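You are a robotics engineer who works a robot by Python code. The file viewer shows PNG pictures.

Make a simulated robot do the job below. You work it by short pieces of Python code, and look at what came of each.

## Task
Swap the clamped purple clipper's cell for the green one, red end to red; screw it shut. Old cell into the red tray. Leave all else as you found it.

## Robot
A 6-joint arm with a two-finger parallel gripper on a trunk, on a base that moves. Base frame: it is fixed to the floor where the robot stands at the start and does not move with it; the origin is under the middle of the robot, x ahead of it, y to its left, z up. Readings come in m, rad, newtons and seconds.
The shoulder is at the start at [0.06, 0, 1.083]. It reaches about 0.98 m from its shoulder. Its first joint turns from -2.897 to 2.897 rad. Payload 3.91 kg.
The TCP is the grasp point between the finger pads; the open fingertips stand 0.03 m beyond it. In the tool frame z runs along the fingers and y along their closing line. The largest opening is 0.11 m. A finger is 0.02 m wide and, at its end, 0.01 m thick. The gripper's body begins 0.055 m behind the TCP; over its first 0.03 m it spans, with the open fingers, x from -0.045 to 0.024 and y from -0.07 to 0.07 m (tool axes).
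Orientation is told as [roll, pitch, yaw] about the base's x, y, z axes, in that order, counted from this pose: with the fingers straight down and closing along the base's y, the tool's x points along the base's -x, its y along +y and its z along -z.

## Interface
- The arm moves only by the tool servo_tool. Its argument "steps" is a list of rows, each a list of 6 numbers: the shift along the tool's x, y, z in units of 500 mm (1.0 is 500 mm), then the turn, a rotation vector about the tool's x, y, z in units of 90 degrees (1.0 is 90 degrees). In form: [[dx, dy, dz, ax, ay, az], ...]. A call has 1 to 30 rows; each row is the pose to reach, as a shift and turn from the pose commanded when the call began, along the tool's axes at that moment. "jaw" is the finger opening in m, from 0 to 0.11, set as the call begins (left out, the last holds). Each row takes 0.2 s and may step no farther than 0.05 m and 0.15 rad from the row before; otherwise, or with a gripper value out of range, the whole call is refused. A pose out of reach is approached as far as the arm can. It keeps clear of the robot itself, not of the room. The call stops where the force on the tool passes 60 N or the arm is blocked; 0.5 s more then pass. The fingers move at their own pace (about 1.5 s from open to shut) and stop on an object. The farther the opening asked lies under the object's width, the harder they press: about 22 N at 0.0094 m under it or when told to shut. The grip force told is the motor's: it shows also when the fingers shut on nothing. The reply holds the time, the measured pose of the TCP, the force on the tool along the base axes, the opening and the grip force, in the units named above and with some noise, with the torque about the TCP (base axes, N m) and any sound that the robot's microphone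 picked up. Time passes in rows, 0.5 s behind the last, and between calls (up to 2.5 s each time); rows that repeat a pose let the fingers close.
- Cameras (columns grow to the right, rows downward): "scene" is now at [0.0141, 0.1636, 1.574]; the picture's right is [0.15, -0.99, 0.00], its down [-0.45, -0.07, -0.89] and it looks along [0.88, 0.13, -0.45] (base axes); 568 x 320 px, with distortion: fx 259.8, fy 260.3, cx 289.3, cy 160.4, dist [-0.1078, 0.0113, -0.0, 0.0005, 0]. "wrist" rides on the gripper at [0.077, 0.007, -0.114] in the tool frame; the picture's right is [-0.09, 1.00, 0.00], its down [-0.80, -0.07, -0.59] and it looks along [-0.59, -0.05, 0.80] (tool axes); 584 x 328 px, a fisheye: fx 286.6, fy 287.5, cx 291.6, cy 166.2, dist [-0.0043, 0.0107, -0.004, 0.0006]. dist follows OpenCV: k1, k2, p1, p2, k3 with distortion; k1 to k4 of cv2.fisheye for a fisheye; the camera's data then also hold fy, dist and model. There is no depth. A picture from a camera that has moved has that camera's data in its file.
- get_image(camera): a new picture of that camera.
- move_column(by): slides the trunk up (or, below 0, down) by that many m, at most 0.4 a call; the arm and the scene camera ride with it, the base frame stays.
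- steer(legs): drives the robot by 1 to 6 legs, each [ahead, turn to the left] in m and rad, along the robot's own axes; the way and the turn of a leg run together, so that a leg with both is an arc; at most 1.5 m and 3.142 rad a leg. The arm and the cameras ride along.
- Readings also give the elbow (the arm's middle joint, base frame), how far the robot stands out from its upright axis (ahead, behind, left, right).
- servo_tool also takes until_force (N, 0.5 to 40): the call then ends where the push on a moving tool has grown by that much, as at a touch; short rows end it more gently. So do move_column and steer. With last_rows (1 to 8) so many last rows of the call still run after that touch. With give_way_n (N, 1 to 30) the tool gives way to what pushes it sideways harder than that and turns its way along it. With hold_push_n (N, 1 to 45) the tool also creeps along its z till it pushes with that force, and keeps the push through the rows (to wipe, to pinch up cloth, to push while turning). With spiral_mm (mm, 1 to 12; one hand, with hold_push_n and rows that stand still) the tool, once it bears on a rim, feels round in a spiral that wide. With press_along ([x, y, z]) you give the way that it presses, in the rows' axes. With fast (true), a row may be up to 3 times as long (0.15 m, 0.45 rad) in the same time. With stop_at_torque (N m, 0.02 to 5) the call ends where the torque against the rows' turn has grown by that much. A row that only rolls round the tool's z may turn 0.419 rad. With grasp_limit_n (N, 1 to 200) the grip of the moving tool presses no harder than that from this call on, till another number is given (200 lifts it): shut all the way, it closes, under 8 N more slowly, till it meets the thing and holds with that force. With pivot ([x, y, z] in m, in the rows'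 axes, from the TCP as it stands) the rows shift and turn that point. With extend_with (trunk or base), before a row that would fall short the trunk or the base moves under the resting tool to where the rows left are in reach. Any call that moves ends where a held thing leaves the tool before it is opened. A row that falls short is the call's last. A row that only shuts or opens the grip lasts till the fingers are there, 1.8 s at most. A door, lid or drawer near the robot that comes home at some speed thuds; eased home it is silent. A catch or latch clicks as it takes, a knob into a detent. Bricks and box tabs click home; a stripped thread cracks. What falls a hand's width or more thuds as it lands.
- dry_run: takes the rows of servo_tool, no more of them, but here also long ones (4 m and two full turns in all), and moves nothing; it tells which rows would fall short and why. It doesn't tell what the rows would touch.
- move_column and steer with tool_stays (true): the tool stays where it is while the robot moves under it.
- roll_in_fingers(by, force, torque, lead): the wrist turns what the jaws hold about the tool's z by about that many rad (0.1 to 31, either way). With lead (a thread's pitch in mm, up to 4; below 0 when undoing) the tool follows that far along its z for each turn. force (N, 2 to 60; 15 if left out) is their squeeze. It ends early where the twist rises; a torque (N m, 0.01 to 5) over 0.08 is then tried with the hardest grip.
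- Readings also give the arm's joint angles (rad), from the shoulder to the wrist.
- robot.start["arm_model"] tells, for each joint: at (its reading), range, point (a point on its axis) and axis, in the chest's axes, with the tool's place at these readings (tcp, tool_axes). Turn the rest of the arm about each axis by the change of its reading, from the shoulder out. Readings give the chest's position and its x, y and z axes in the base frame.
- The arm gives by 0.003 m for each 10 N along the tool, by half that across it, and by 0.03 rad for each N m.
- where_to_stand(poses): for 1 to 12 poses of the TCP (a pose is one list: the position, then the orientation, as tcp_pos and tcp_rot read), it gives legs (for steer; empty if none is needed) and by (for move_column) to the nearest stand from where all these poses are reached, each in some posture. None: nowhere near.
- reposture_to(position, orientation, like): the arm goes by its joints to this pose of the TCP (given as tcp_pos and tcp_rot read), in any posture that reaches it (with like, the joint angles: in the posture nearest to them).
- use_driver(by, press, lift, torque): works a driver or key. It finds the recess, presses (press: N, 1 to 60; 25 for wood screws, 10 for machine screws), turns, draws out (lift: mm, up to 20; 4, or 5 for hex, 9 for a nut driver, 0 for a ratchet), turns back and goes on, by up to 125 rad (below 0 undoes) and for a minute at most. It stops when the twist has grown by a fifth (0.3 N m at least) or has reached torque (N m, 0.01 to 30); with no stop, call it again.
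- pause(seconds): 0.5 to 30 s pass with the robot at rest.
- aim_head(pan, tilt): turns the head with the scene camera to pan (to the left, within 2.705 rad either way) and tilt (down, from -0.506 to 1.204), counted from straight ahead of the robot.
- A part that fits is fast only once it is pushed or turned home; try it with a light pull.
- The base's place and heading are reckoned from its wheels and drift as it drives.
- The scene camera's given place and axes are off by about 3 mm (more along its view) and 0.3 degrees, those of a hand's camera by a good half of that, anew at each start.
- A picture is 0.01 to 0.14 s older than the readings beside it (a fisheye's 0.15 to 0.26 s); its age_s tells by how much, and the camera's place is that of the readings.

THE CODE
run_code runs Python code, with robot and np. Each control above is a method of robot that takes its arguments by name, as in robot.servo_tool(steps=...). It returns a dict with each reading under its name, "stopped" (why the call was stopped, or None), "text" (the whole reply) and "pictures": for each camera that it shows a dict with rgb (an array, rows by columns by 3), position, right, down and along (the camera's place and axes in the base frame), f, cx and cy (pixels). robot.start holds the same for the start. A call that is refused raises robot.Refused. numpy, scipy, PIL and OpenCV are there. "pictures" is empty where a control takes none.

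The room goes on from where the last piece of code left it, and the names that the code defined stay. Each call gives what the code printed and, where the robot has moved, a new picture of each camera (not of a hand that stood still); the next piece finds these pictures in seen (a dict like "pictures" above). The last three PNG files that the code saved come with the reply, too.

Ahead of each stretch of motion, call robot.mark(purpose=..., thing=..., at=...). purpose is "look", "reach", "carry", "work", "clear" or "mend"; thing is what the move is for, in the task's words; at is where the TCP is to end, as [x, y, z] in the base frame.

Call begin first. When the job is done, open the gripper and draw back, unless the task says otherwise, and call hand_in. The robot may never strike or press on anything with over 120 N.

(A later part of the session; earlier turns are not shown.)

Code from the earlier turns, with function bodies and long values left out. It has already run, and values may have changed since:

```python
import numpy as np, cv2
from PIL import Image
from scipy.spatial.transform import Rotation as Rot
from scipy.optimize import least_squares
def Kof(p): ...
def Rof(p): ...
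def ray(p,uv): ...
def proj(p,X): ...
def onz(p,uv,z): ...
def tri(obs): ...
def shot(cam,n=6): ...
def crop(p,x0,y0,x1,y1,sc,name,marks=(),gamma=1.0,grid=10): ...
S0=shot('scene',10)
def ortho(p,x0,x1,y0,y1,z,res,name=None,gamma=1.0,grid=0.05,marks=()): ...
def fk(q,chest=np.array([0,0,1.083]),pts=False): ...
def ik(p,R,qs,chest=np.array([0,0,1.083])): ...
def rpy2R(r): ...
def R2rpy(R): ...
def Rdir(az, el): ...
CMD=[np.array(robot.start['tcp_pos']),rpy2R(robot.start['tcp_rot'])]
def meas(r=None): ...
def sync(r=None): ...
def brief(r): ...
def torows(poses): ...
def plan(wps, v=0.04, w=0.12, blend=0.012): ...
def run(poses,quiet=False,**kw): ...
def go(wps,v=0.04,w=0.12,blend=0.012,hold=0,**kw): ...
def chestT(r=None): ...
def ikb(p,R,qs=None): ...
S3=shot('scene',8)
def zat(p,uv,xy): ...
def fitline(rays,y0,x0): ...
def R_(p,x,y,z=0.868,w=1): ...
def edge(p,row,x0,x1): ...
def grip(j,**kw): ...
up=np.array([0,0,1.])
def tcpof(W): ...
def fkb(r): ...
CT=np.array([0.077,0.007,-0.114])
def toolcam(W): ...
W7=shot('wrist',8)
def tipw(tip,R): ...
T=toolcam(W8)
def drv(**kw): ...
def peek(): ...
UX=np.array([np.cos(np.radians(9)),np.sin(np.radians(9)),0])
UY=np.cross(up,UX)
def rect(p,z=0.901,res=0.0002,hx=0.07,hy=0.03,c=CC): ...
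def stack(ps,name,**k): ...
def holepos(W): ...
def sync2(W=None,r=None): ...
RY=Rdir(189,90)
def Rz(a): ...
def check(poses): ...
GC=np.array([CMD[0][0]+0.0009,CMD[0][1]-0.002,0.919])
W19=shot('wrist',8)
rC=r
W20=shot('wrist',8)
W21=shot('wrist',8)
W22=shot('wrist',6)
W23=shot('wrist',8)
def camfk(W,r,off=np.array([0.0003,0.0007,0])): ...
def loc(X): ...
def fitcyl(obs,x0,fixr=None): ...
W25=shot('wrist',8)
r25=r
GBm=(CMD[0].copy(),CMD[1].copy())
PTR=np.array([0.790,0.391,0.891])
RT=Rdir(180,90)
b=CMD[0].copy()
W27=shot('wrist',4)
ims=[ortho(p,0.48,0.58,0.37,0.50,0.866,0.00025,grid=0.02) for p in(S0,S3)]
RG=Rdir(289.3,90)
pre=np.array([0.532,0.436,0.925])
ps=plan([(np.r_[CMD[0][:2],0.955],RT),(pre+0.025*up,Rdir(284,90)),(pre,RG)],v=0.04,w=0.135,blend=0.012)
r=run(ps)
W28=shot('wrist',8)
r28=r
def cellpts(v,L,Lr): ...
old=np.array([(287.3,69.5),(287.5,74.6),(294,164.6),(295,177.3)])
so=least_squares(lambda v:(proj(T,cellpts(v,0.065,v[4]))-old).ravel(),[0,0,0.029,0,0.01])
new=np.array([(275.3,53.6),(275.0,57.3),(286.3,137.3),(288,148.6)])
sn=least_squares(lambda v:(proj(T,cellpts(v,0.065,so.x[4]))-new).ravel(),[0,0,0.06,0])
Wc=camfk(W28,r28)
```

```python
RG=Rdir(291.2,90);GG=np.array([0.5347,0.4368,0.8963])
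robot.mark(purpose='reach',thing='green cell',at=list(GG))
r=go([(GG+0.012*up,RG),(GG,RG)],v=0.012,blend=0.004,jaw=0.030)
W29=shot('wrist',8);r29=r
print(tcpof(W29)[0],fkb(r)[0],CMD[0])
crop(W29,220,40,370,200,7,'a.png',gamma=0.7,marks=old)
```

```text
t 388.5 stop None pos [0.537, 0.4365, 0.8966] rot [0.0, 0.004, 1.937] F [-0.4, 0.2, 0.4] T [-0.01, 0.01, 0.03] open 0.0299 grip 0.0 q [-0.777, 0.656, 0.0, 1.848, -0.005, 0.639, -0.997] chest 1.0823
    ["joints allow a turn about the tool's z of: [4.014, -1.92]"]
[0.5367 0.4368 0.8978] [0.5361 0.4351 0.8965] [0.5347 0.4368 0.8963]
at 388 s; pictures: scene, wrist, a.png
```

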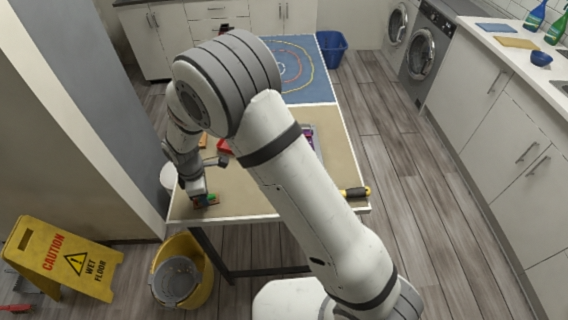

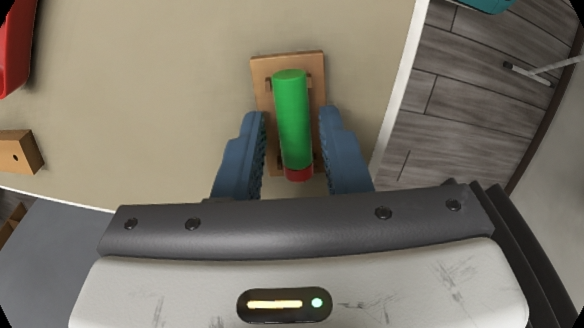

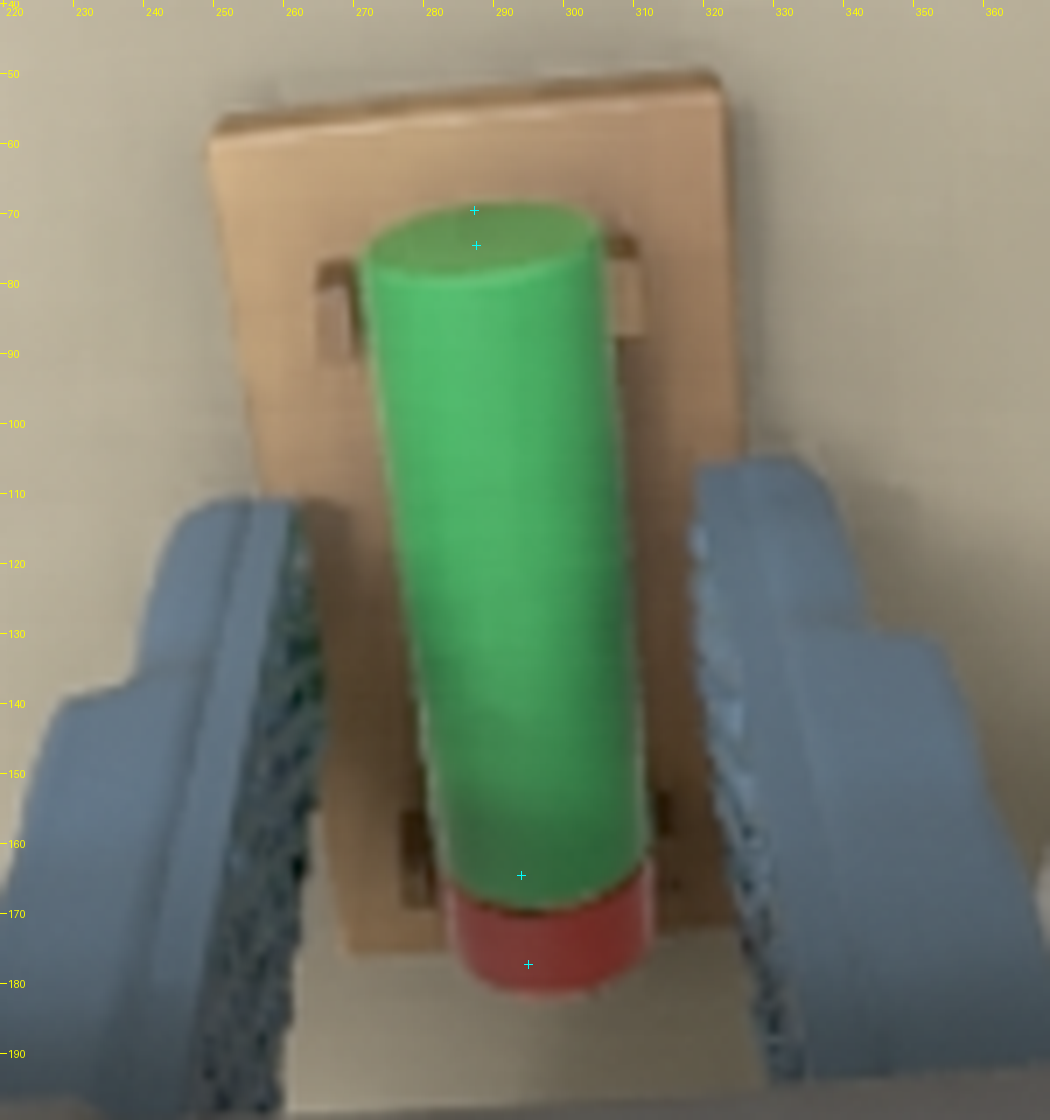

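```python
b=CMD[0]-RG[:,0]*0.0018+RG[:,1]*0.001-0.0005*up
r=run([(b,RG)])
r=grip(0.0,grasp_limit_n=15)
W30=shot('wrist',6)
if 0.0162<r['opening']<0.019:
    print(sync2(W30))
    pre=np.r_[0.767,0.136,0.940]
    robot.mark(purpose='carry',thing='green cell',at=list(GBm[0]))
    b=CMD[0].copy()
    ps=plan([(b+0.03*up,CMD[1]),(b+[0.01,-0.012,0.06],Rdir(285,90)),(pre+0.025*up,RY),(pre,RY)],v=0.035,w=0.13,blend=0.008);check(ps)
    r=run(ps)
    W31=shot('wrist',8);S31=shot('scene',6);r31=r
    print(tcpof(W31)[0],fkb(r)[0],CMD[0])
    crop(W31,210,0,380,200,6,'a.png',gamma=0.7,marks=old)
    crop(S31,170,100,340,220,7,'b.png')
```

```text
t 389.0 stop None pos [0.5361, 0.4357, 0.8965] rot [-0.002, 0.004, 1.937] F [0.8, -0.7, -0.3] T [0.0, -0.01, -0.01] open 0.0299 grip 0.1 q [-0.778, 0.658, 0.0, 1.848, -0.005, 0.637, -0.995] chest 1.0823
    ["joints allow a turn about the tool's z of: [4.014, -1.92]"]
t 390.0 stop None pos [0.536, 0.4357, 0.8963] rot [0.0, 0.006, 1.937] F [0.7, -0.9, 0.5] T [-0.03, -0.04, 0.05] open 0.0168 grip 13.8 q [-0.778, 0.66, 0.0, 1.847, -0.007, 0.637, -0.993] chest 1.0823
    ['mean force: [-0.07, -0.26, 0.38]', "joints allow a turn about the tool's z of: [4.014, -1.92]"]
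(array([0.536 , 0.4362, 0.895 ]), array([0.0003, 0.0049, 1.9367]))
rows 18 min [-0.779   0.5109  0.      1.7187 -0.0064  0.6619 -0.9931] max [-0.0634  0.64    0.      1.8952  0.0001  0.8246  0.066 ] step [0.0538 0.0511 0.     0.0379 0.0054 0.044  0.0803]
t 394.0 stop None pos [0.7678, 0.1376, 0.9371] rot [0.0, 0.004, 0.163] F [-0.6, 0.6, 0.0] T [0.02, 0.01, 0.04] open 0.0168 grip 13.3 q [-0.065, 0.644, 0.0, 1.721, 0.0, 0.782, 0.063] chest 1.0823
    ["joints allow a turn about the tool's z of: [2.967, -2.967]"]
[0.7657 0.1384 0.937 ] [0.7669 0.137  0.9371] [0.767 0.136 0.94 ]
at 394 s; pictures: scene, wrist, a.png, b.png
```

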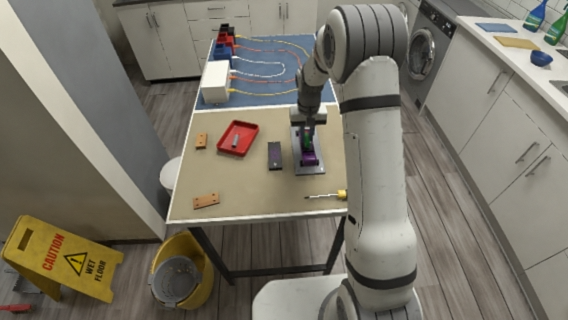

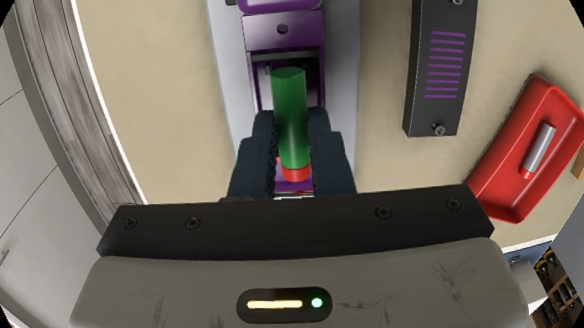

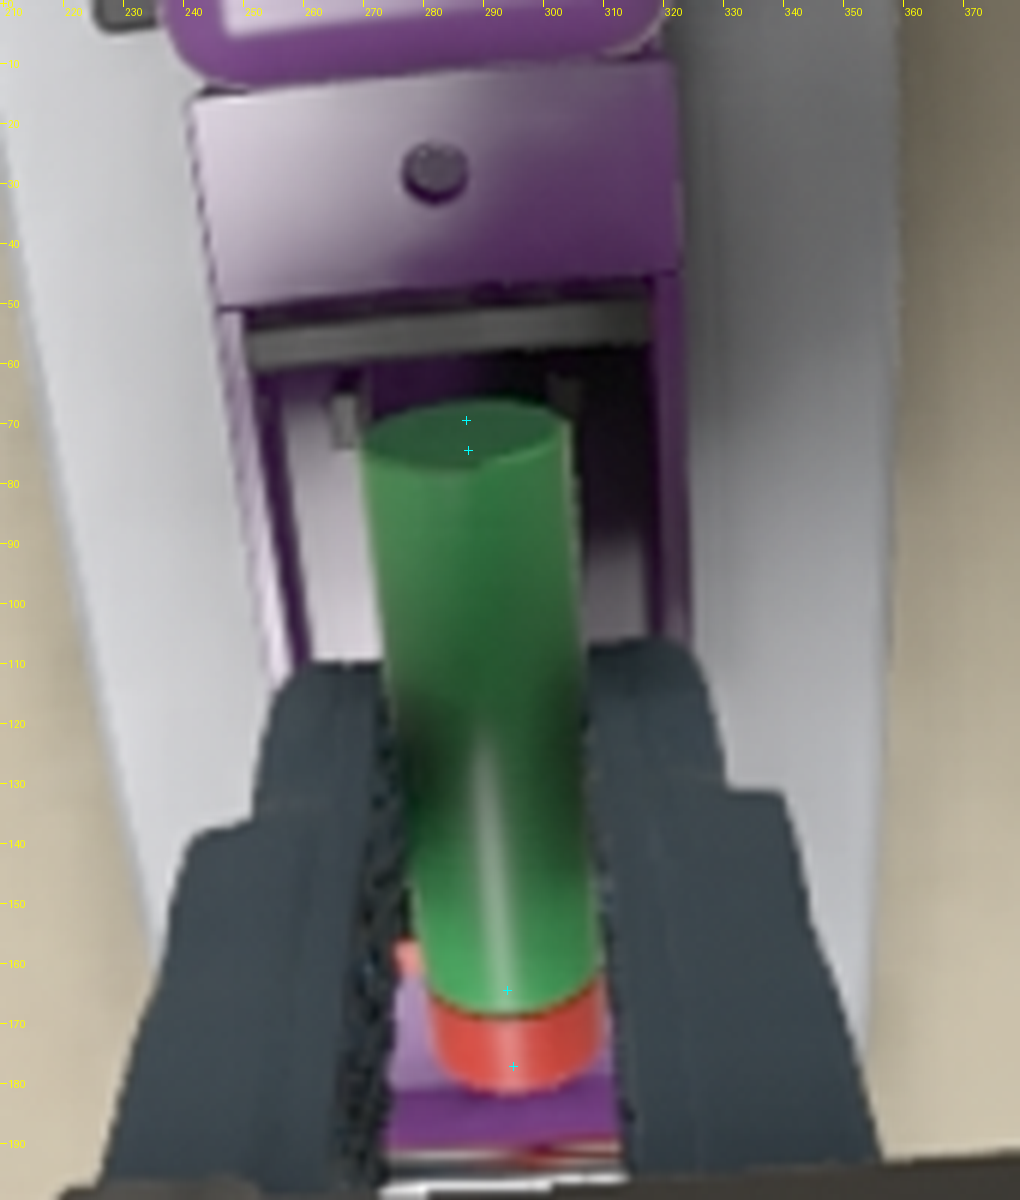

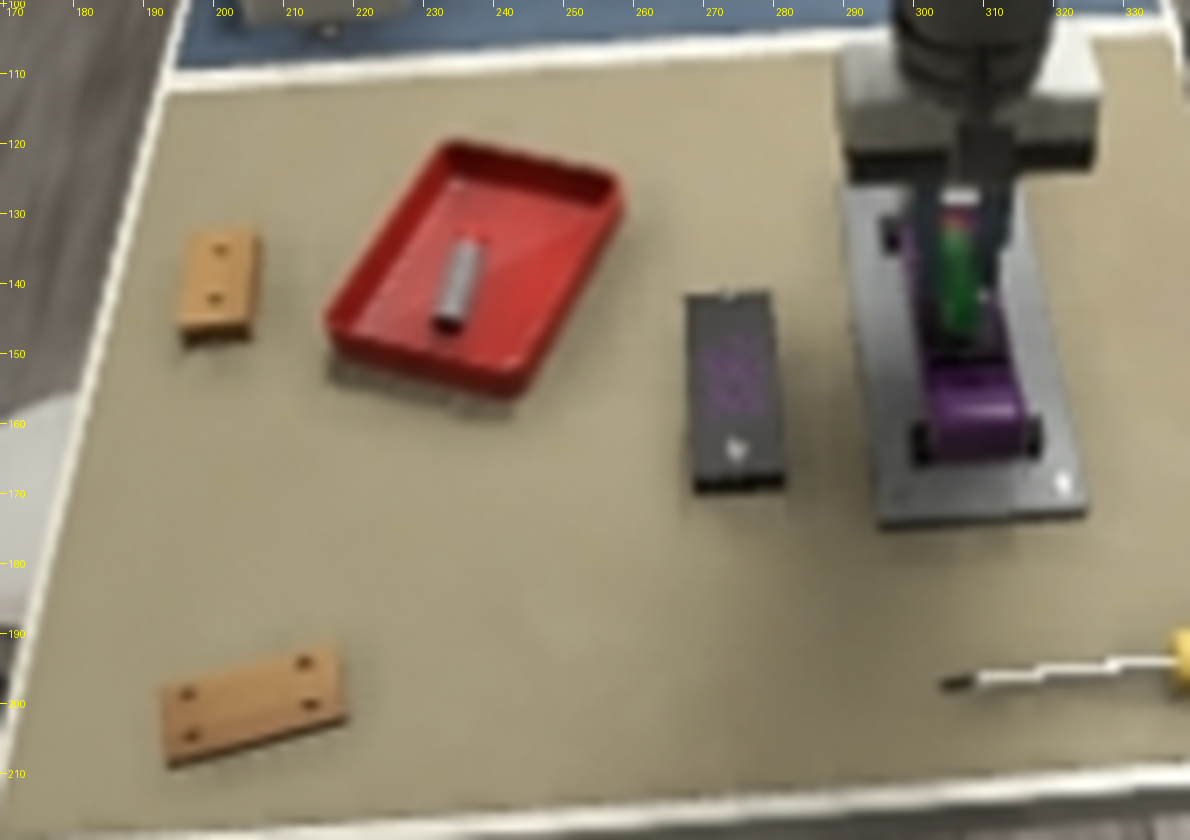

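```python
new=np.array([(287.0,71.8),(287.3,77.5),(294.3,168.6),(295.3,181.8)])
sn=least_squares(lambda v:(proj(T,cellpts(v,0.065,so.x[4]))-new).ravel(),[0,0,0.03,0]);print(sn.x,sn.fun,'vs old',sn.x[:3]-so.x[:3])
def Ravg(W,r): return Rot.from_matrix([tcpof(W)[1],meas(r)[1],fkb(r)[1]]).mean().as_matrix()
def rel(W,r,uv,z,zt=None):
    # place of a seen point at height z, from the TCP, in the clipper's axes (mm)
    R=Ravg(W,r);zt=zt or fkb(r)[0][2];o,d=ray(T,uv);o=R@o+zt*up;d=R@d;X=o+d*(z-o[2])/d[2]
    return np.array([X@UX,X@UY])*1000
def cellrel(W,r,v):
    X=Ravg(W,r)@(CT+(np.array(v[:3])-CT)*0.985);return np.array([X@UX,X@UY,X[2]])*1000
for W,rr,pts,v in[(W25,r25,[(283,35.9),(328.7,14.3),(236.7,22.8),(330,54.8),(242.2,61.8)],so.x),(W31,r31,[(282,28.3),(321.3,9.7),(241.7,15.8),(323,44.6),(246,50.8)],sn.x)]:
    print([rel(W,rr,u,0.886).round(1) for u in pts],cellrel(W,rr,v))
print('plates',rel(W25,r25,(286,71.3),0.893),rel(W25,r25,(293,177),0.893),rel(W31,r31,(284,58.7),0.893),rel(W31,r31,(277,156.3),0.893))
print(sync2(W31))
```

```text
[-0.0005  0.      0.0285 -0.0191] [ 0.2953  0.054  -0.2789 -0.0758 -0.0022  0.2182  0.002  -0.1968] vs old [-0.0001  0.     -0.0041]
[array([-50.6,   0.1]), array([-60.1,  23.5]), array([-60.2, -22.1]), array([-38.8,  23.2]), array([-39.2, -22.4])] [ -0.7898   0.025  -30.3413]
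[array([-51.6,  -1.1]), array([-61. ,  21.5]), array([-61.6, -22.9]), array([-40.3,  21.4]), array([-40.5, -23.3])] [ -0.7496   0.1309 -26.3183]
plates [-33.6409   0.1802] [33.14   -2.0587] [-35.1572  -1.3413] [ 30.2507 -12.2913]
(array([0.7669, 0.1378, 0.9371]), array([-0.0003,  0.0045,  0.1621]))
at 394 s; pictures: none, as the robot has not moved
```

```python
def blob(W,c,rad=9,dark=True):
    x,y=int(round(c[0])),int(round(c[1]));a=W['rgb'][y-rad:y+rad+1,x-rad:x+rad+1].mean(2)
    return a
b=CMD[0]-UX*0.0014-UY*0.0014-0.006*up
r=run([(CMD[0]*.4+b*.6,CMD[1]),(b,CMD[1])])
W32=shot('wrist',8);r32=r
print(tcpof(W32)[0],fkb(r)[0],CMD[0])
crop(W32,230,0,340,100,10,'a.png',gamma=0.6,grid=5)
```

```text
t 394.9 stop None pos [0.7665, 0.1353, 0.9314] rot [0.001, 0.006, 0.165] F [-0.2, 0.1, -1.1] T [-0.01, -0.03, 0.01] open 0.0168 grip 12.7 q [-0.063, 0.653, 0.0, 1.726, 0.0, 0.768, 0.059] chest 1.0823
    ["joints allow a turn about the tool's z of: [2.967, -2.967]"]
[0.7665 0.1363 0.9303] [0.7664 0.1356 0.9307] [0.7658 0.1362 0.9311]
at 395 s; pictures: scene, wrist, a.png
```

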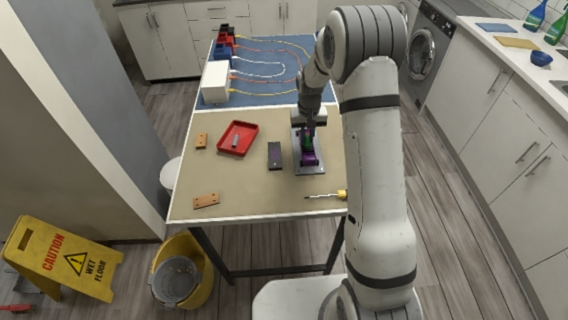

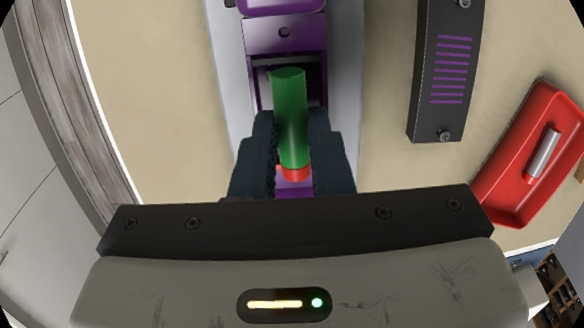

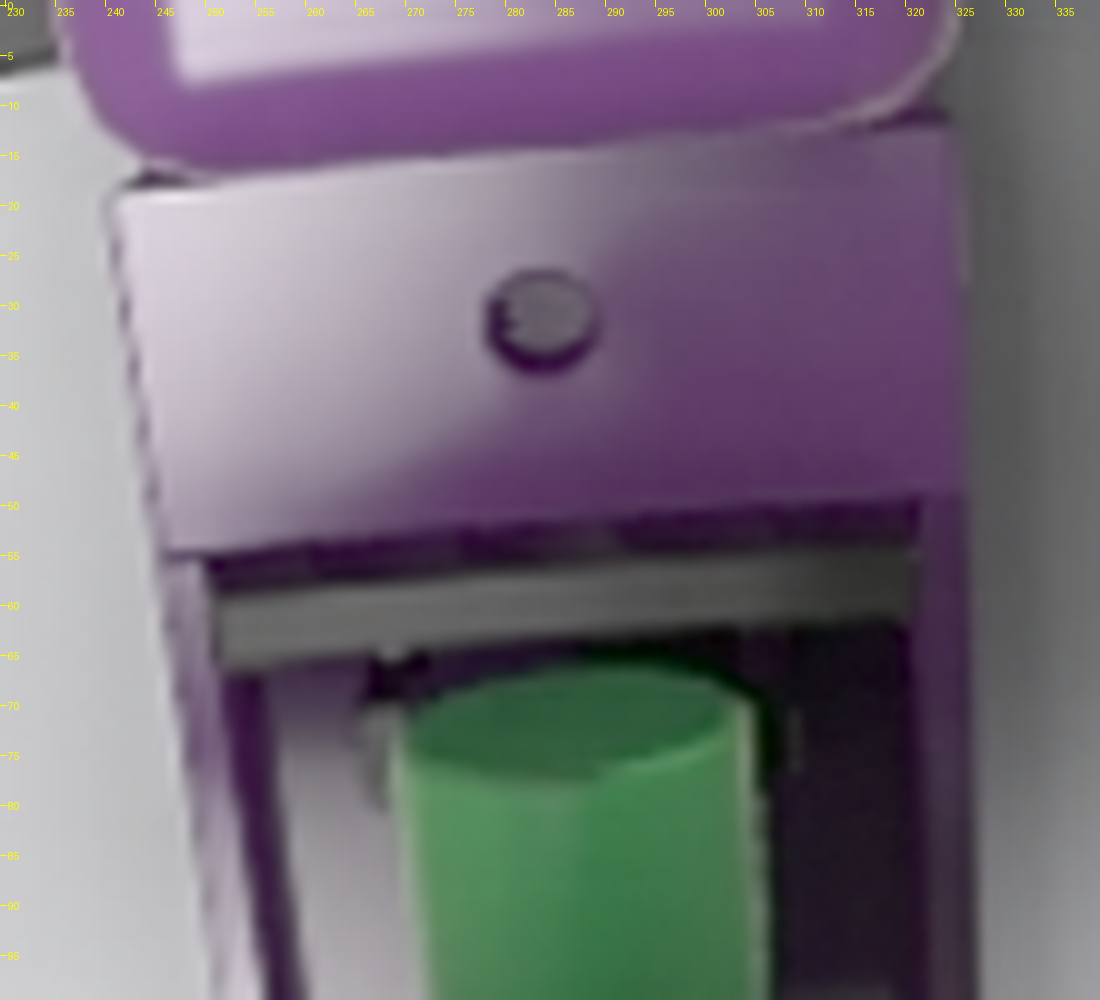

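```python
print(rel(W32,r32,(283.6,31.6),0.886),rel(W32,r32,(286,63.6),0.893))
robot.mark(purpose='work',thing='green cell',at=[0.7665,0.1358,0.914])
b=CMD[0].copy()
r=run([(b-z*up,CMD[1]) for z in np.arange(0.002,0.0221,0.002)],until_force=12,grasp_limit_n=20)
W33=shot('wrist',8);r33=r
print(tcpof(W33)[0],fkb(r)[0],CMD[0])
crop(W33,210,0,380,200,6,'a.png',gamma=0.7,marks=new)
```

```text
[-50.6948  -0.185 ] [-33.9857  -0.2125]
t 397.4 stop None pos [0.7674, 0.1357, 0.9142] rot [0.001, 0.004, 0.165] F [0.5, -0.8, 7.5] T [-0.02, 0.01, -0.02] open 0.0168 grip 21.9 q [-0.061, 0.684, 0.0, 1.728, 0.0, 0.733, 0.058] chest 1.0827
    ["joints allow a turn about the tool's z of: [2.967, -2.967]", 'heard: snap']
[0.7662 0.1361 0.9134] [0.7676 0.1351 0.9137] [0.7658 0.1362 0.9091]
at 397 s; pictures: scene, wrist, a.png
```

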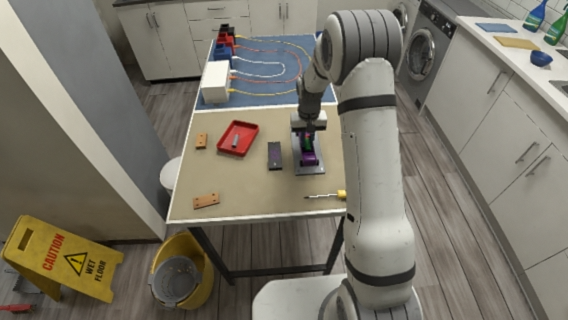

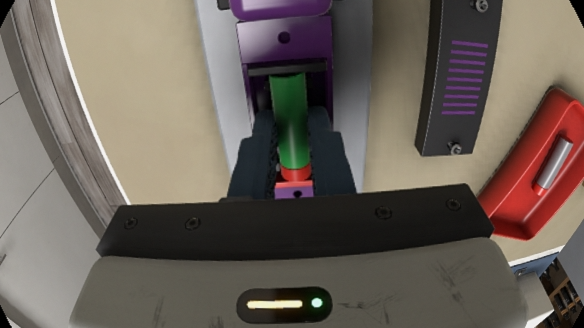

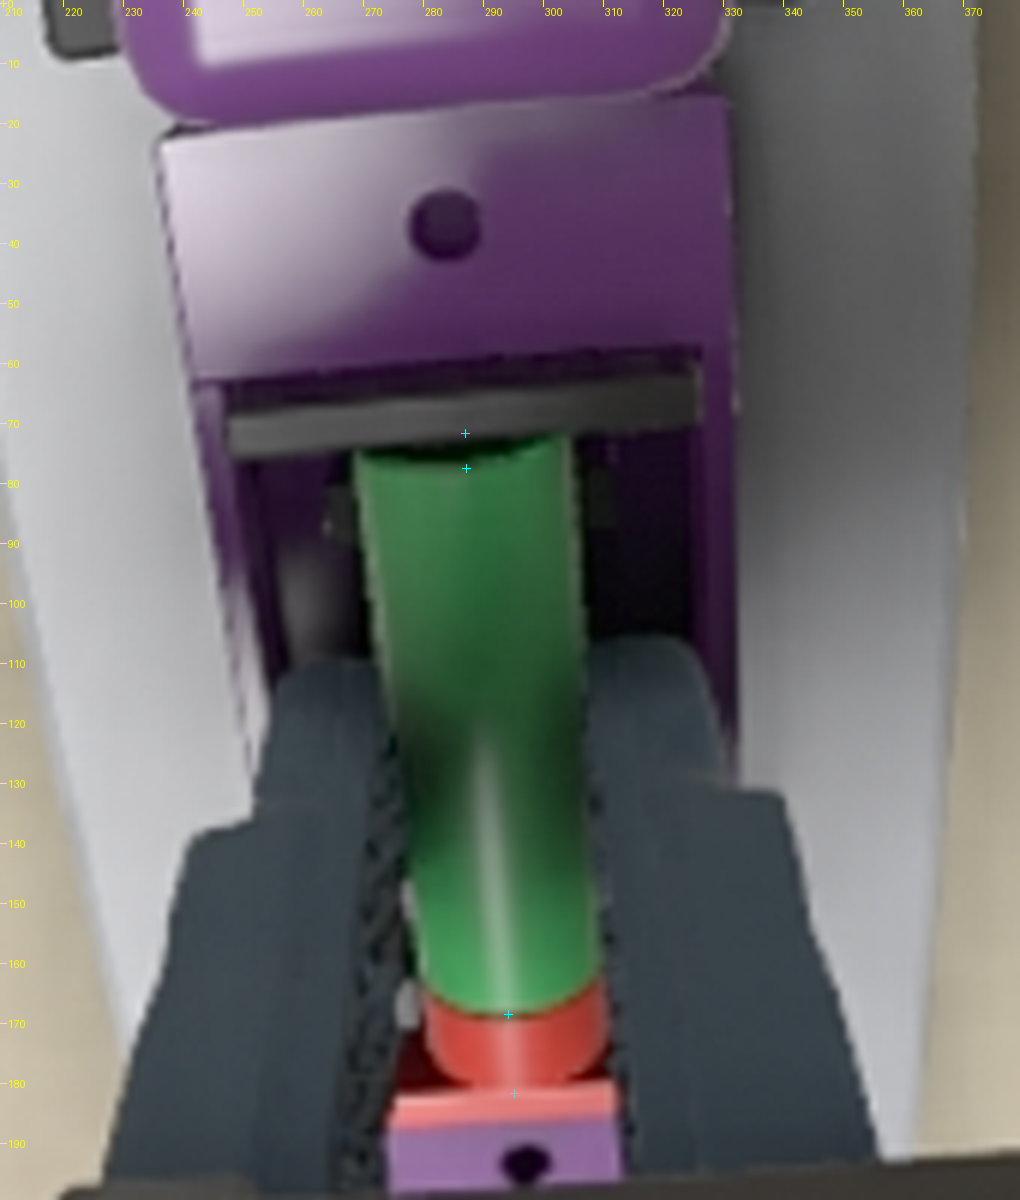

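```python
robot.mark(purpose='clear',thing='green cell',at=[0.7665,0.136,0.946])
b=CMD[0].copy()
r=run([(b+0.003*up,CMD[1])]*4,jaw=0.0202)
r=run([(b+z*up,CMD[1]) for z in(0.006,0.011,0.019,0.029,0.036)])
W34=shot('wrist',8);r34=r
print(tcpof(W34)[0],fkb(r)[0],CMD[0])
Image.fromarray(np.hstack([np.array(Image.fromarray((255*(W['rgb'][0:200,230:340]/255)**.7).astype(np.uint8)).resize((550,1000),Image.LANCZOS)) for W in(W23,W34)])).save('a.png')
crop(W34,390,0,490,150,7,'b.png',gamma=0.7)
```

```text
t 398.3 stop None pos [0.7673, 0.1357, 0.9137] rot [0.001, 0.006, 0.163] F [-0.5, -1.9, -0.1] T [0.03, -0.01, -0.02] open 0.0189 grip 0.0 q [-0.063, 0.684, 0.0, 1.73, -0.002, 0.733, 0.059] chest 1.0824
    ['mean force: [-0.27, -2.88, 0.05]', "joints allow a turn about the tool's z of: [2.967, -2.967]"]
t 399.7 stop None pos [0.7679, 0.1334, 0.947] rot [0.001, 0.006, 0.165] F [-0.2, 0.4, -0.3] T [0.01, 0.02, 0.0] open 0.0208 grip 0.0 q [-0.059, 0.63, 0.0, 1.719, 0.0, 0.798, 0.056] chest 1.0825
    ["joints allow a turn about the tool's z of: [2.967, -2.967]"]
[0.766  0.1356 0.9457] [0.7668 0.1333 0.9457] [0.7658 0.1362 0.9451]
at 400 s; pictures: scene, wrist, a.png, b.png
```

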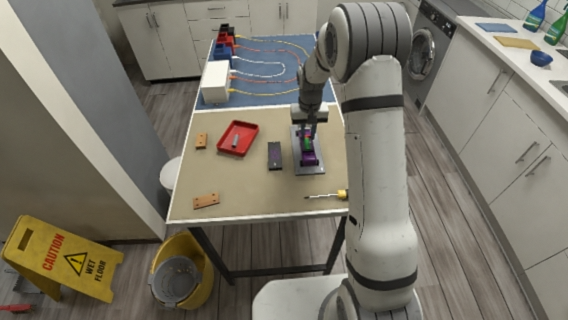

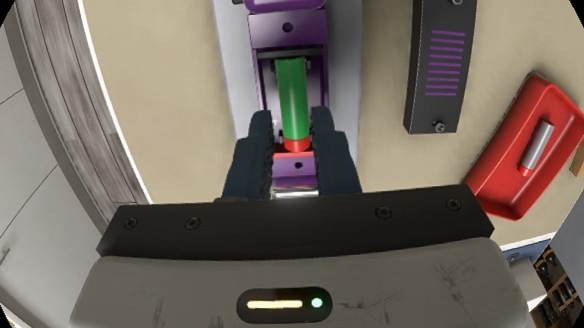

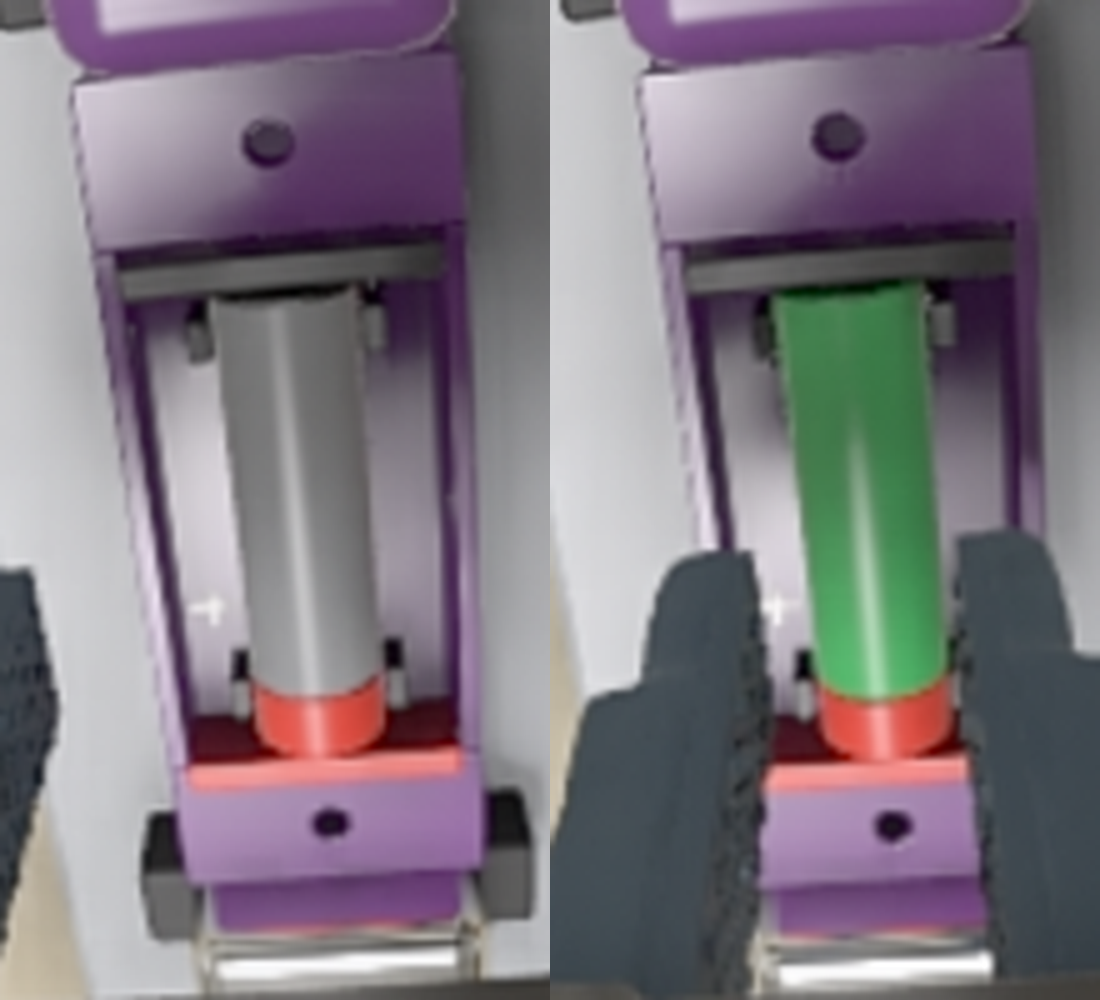

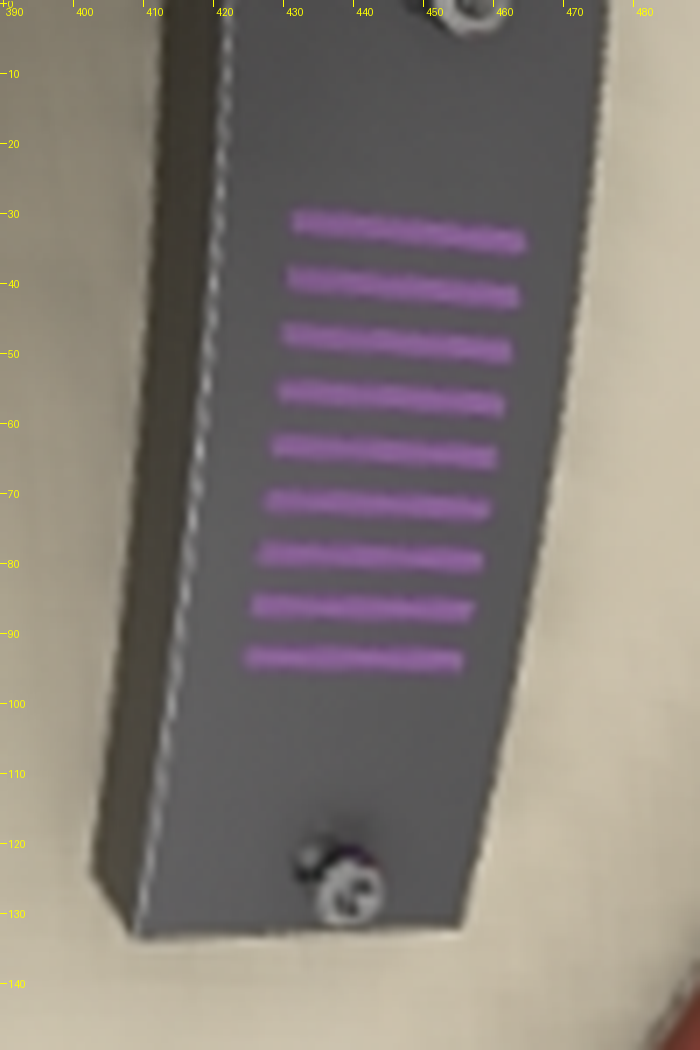

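```python
c0=CMD[0].copy();sync2(W34);CMD[0]=(CMD[0]+c0)/2
tg=np.array([0.7298,0.2443,0.8842])
robot.mark(purpose='reach',thing='clipper cover',at=list(tg))
r=go([(np.r_[tg[:2],0.950],RY),(tg,RY)],v=0.025,blend=0.012,jaw=0.06)
W35=shot('wrist',8);r35=r
print(tcpof(W35)[0],fkb(r)[0],CMD[0])
def stripes(W,z,x0=-0.032,x1=0.032,show=None):
    # the cover's stripes in the tool frame, rectified at tool depth z: centre (mm), pitch, turn
    res=0.0001;xs=np.arange(x0,x1,res);ys=np.arange(-0.02,0.02,res);X,Y=np.meshgrid(xs,ys)
    uv=proj(T,np.c_[X.ravel(),Y.ravel(),np.full(X.size,z)]).reshape(X.shape+(2,)).astype(np.float32)
    a=cv2.remap(W['rgb'].astype(np.float32),uv[...,0],uv[...,1],cv2.INTER_CUBIC)
    g=(a[...,0]+a[...,2])/2-a[...,1];g=g-np.percentile(g,20);m=g>0.45*np.percentile(g,95)
    from scipy import ndimage as nd
    l,n=nd.label(m);cs=[]
    for i in range(1,n+1):
        k=l==i
        if k.sum()>2500: cs.append([np.average(X[k],weights=g[k]),(np.percentile(Y[k],1)+np.percentile(Y[k],99))/2])
    cs=np.array(sorted(cs))*1000
    return len(cs),cs.mean(0).round(2),np.polyfit(np.arange(len(cs)),cs[:,0],1)[0].round(3),np.polyfit(cs[:,0],cs[:,1],1)[0].round(4)
for W in(W19,W20,W21,W22,W35): print(stripes(W,0.018))
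```

```text
t 402.1 stop None pos [0.7314, 0.247, 0.8842] rot [0.002, -0.004, 0.158] F [0.0, 0.2, 0.0] T [-0.01, 0.02, -0.03] open 0.0596 grip 0.1 q [-0.272, 0.73, 0.0, 1.738, 0.002, 0.668, 0.274] chest 1.0825
    ["joints allow a turn about the tool's z of: [2.618, -3.142]"]
[0.7289 0.2483 0.8847] [0.73   0.246  0.8849] [0.7298 0.2443 0.8842]
(9, array([-0.79,  0.18]), np.float64(6.091), np.float64(0.0138))
(9, array([-0.8 ,  0.46]), np.float64(6.091), np.float64(0.022))
(9, array([-0.81,  0.15]), np.float64(6.094), np.float64(0.0112))
(9, array([-1.13,  0.04]), np.float64(6.097), np.float64(0.0119))
(9, array([ 0.51, -2.01]), np.float64(6.093), np.float64(0.0098))
at 402 s; pictures: scene, wrist
```

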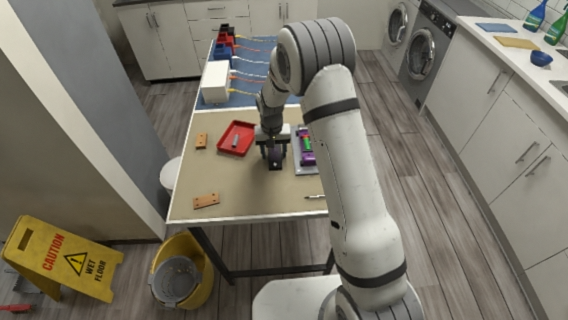

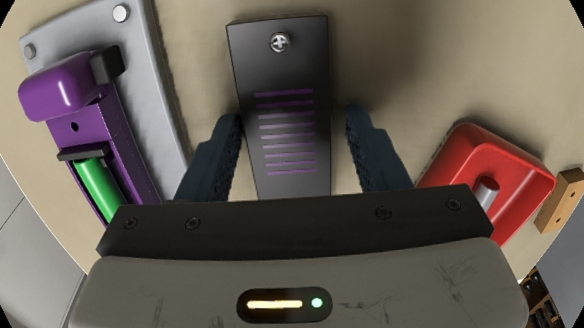

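```python
b=CMD[0]+RY[:,0]*0.0013-RY[:,1]*0.002
r=run([(b,RY)])
r=grip(0.0,grasp_limit_n=15)
W36=shot('wrist',6);print(stripes(W36,0.018),fkb(r)[0],CMD[0])
if 0.044<r['opening']<0.047:
    robot.mark(purpose='carry',thing='clipper cover',at=list(GC))
    pre=np.array([0.7662,0.1350,0.942])
    r=go([(np.r_[b[:2],0.955],RY),(np.r_[pre[:2],0.955],RY),(pre,RY)],v=0.022,blend=0.008)
    W37=shot('wrist',8);S37=shot('scene',6);r37=r
    print(tcpof(W37)[0],fkb(r)[0],CMD[0],stripes(W37,0.018))
    crop(W37,200,0,390,110,7,'a.png',gamma=0.7)
    crop(W19,200,0,390,110,7,'b.png',gamma=0.7)
```

```text
t 402.8 stop None pos [0.7301, 0.2437, 0.8851] rot [0.004, -0.004, 0.156] F [0.0, 0.5, 0.1] T [-0.06, 0.01, 0.0] open 0.0596 grip 0.0 q [-0.267, 0.726, 0.0, 1.747, 0.003, 0.663, 0.269] chest 1.0824
    ["joints allow a turn about the tool's z of: [2.618, -3.142]"]
t 403.7 stop None pos [0.7305, 0.2439, 0.8853] rot [0.002, -0.004, 0.156] F [0.2, 0.1, -0.3] T [0.04, -0.01, -0.03] open 0.0453 grip 14.4 q [-0.269, 0.728, 0.0, 1.745, 0.002, 0.665, 0.271] chest 1.0825
    ['mean force: [0.03, 0.05, -0.03]', "joints allow a turn about the tool's z of: [2.618, -3.142]"]
(9, array([-1.  ,  0.73]), np.float64(6.09), np.float64(0.0291)) [0.7286 0.2435 0.8842] [0.7288 0.2421 0.8842]
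t 406.3 stop None pos [0.7669, 0.1353, 0.9398] rot [0.002, -0.004, 0.158] F [1.3, -0.1, -0.5] T [-0.01, 0.0, 0.0] open 0.0453 grip 14.2 q [-0.061, 0.634, 0.0, 1.728, 0.003, 0.777, 0.061] chest 1.0825
    ["joints allow a turn about the tool's z of: [2.967, -2.967]"]
[0.7649 0.1362 0.9414] [0.7663 0.1349 0.9408] [0.7662 0.135  0.942 ] (9, array([-1.01,  0.44]), np.float64(6.09), np.float64(0.0182))
at 406 s; pictures: scene, wrist, a.png, b.png
```

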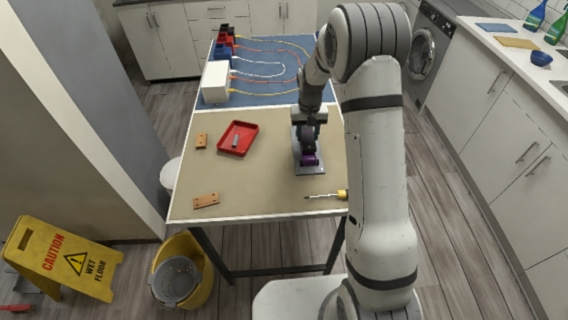

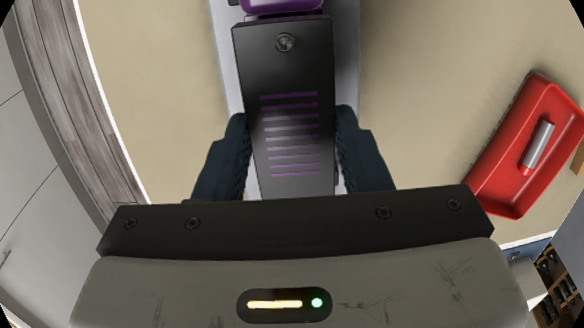

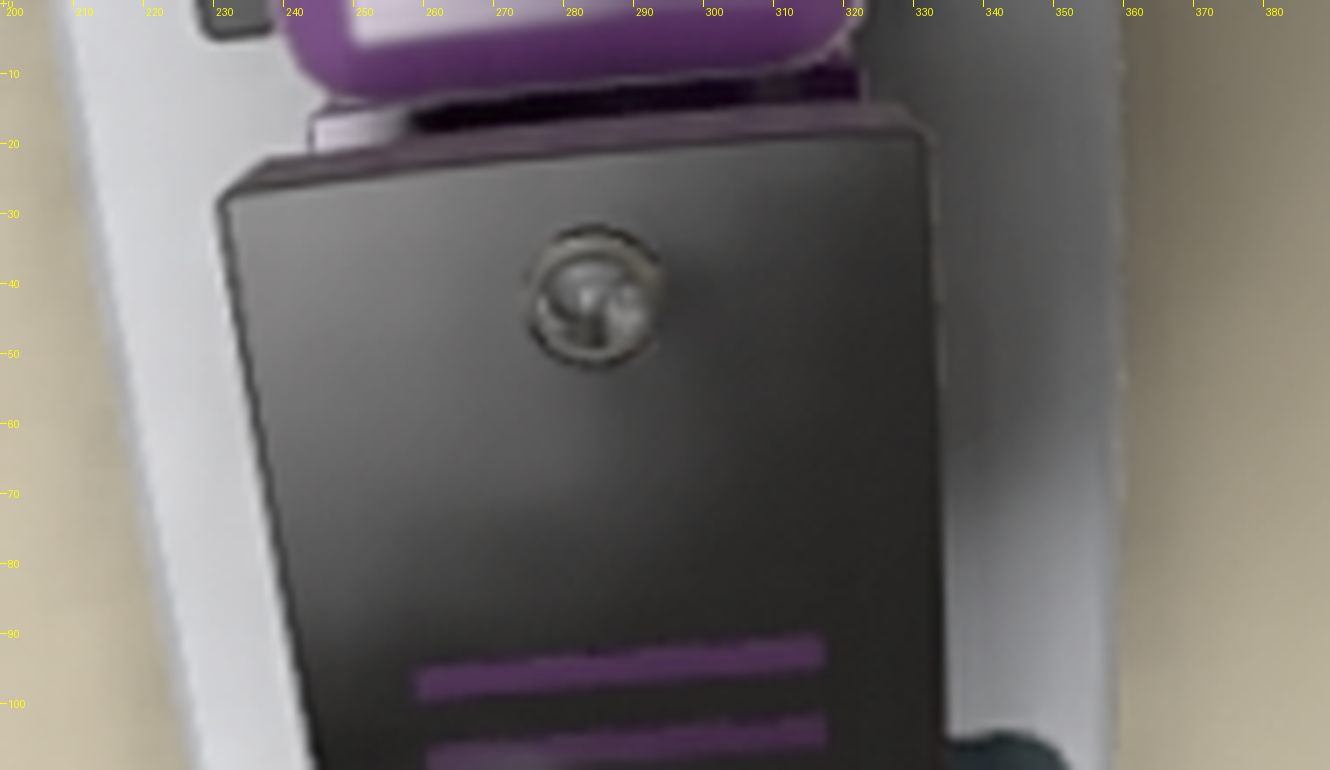

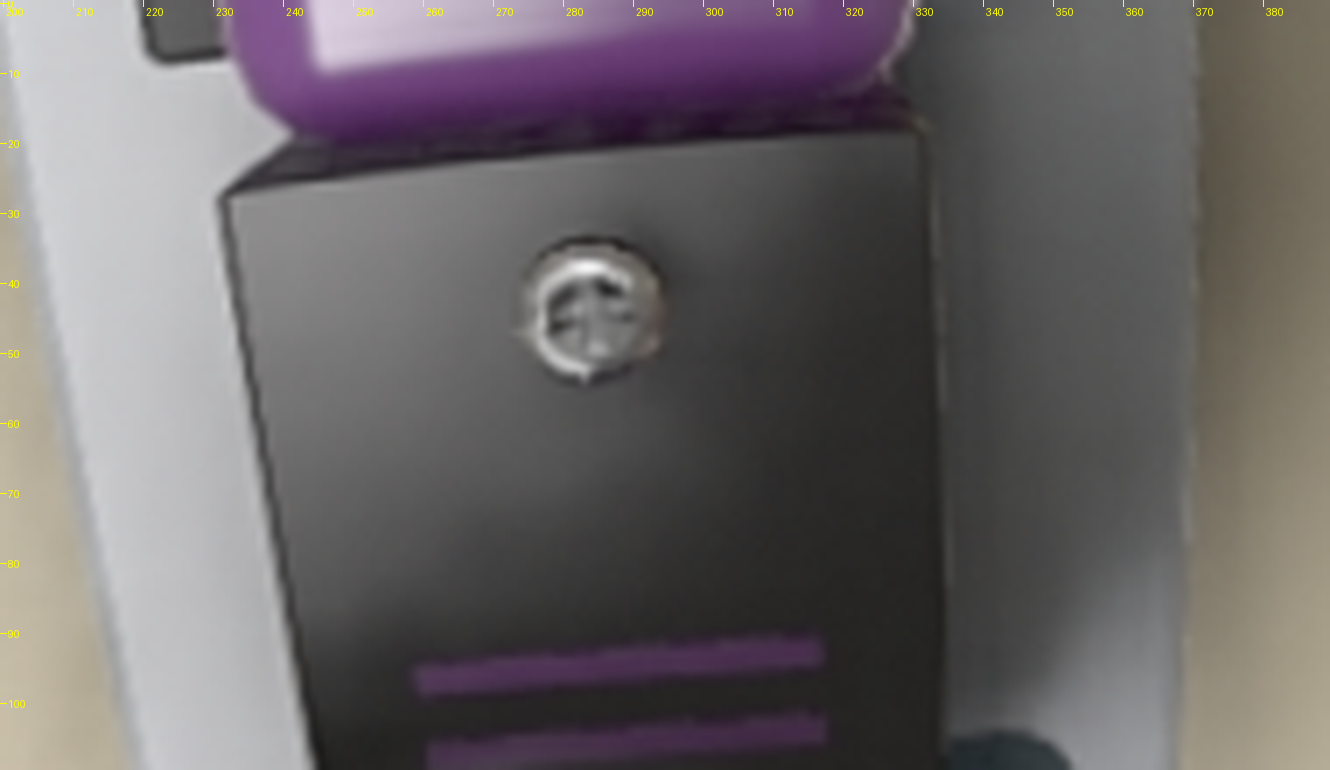

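```python
print('now',rel(W37,r37,(244,15.8),0.886),rel(W37,r37,(322.7,9.5),0.886),rel(W37,r37,(249.7,6),0.899),rel(W37,r37,(229,5.2),0.885))
print('ref',rel(W19,rC,(244.5,9.8),0.899),rel(W19,rC,(221.3,8.6),0.885))
def edges(W,r,rows):
    out=[]
    for side,(x0,x1) in(('R',(195,240)),('L',(345,385))):
        P=[]
        for row in rows:
            a=W['rgb'][row-1:row+2,x0:x1].mean(0);c=a[:,2]/a[:,0];g=np.diff(c)*(1 if side=='R' else -1);i=np.argmax(g);j=np.arange(max(i-2,0),min(i+3,len(g)));w=np.clip(g[j],0,None)
            P.append(rel(W,r,(x0+.5+(j*w).sum()/w.sum(),row),0.862))
        P=np.array(P);out.append(np.polyfit(P[:,0]+30,P[:,1],1))
    return np.array(out).round(4).tolist()
for W,rr in((W19,rC),(W37,r37),(W25,r25),(W33,r33)): print(edges(W,rr,range(15,115,3)))
```

```text
now [-60.8598 -21.708 ] [-60.2256  23.0815] [-67.0422 -15.8252] [-68.4392 -29.6492]
ref [-67.026  -15.4616] [-68.4927 -29.5253]
[[-0.0049, -49.4651], [-0.0878, 50.2409]]
[[-0.0056, -49.3499], [-0.0402, 49.4919]]
[[-0.0057, -50.0801], [-0.0142, 50.0401]]
[[-0.0076, -49.8351], [-0.0123, 50.2971]]
at 406 s; pictures: none, as the robot has not moved
```

```python
b=CMD[0].copy()
r=run([(b-z*up,CMD[1]) for z in np.r_[np.arange(0.003,0.0181,0.003),0.02,0.0215,0.023,0.0245,0.026]],until_force=4)
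W38=shot('wrist',8);r38=r
print(tcpof(W38)[0],fkb(r)[0],CMD[0],stripes(W38,0.018),edges(W38,r,range(15,115,3)))
crop(W38,200,0,390,200,6,'a.png',gamma=0.7)
```

```text
t 408.2 stop stopped in row 7: the force on the tool changed by as much as was asked; the commanded pose now lies on the row's line, as far along as the tool got pos [0.768, 0.1343, 0.9264] rot [0.001, -0.009, 0.156] F [2.1, -0.1, -1.8] T [0.02, -0.01, -0.09] open 0.0452 grip 12.5 q [-0.061, 0.654, 0.0, 1.738, 0.0, 0.74, 0.066] chest 1.0824
    ["joints allow a turn about the tool's z of: [2.967, -2.967]", "stopped in row 7: the force on the tool changed by as much as was asked; the commanded pose now lies on the row's line, as far along as the tool got"]
[0.7658 0.1365 0.9275] [0.7668 0.1344 0.9266] [0.768  0.1343 0.9264] (9, array([-1.54, -0.07]), np.float64(5.707), np.float64(0.0006)) [[-0.0052, -49.6311], [-0.0706, 49.9658]]
at 408 s; pictures: scene, wrist, a.png
```

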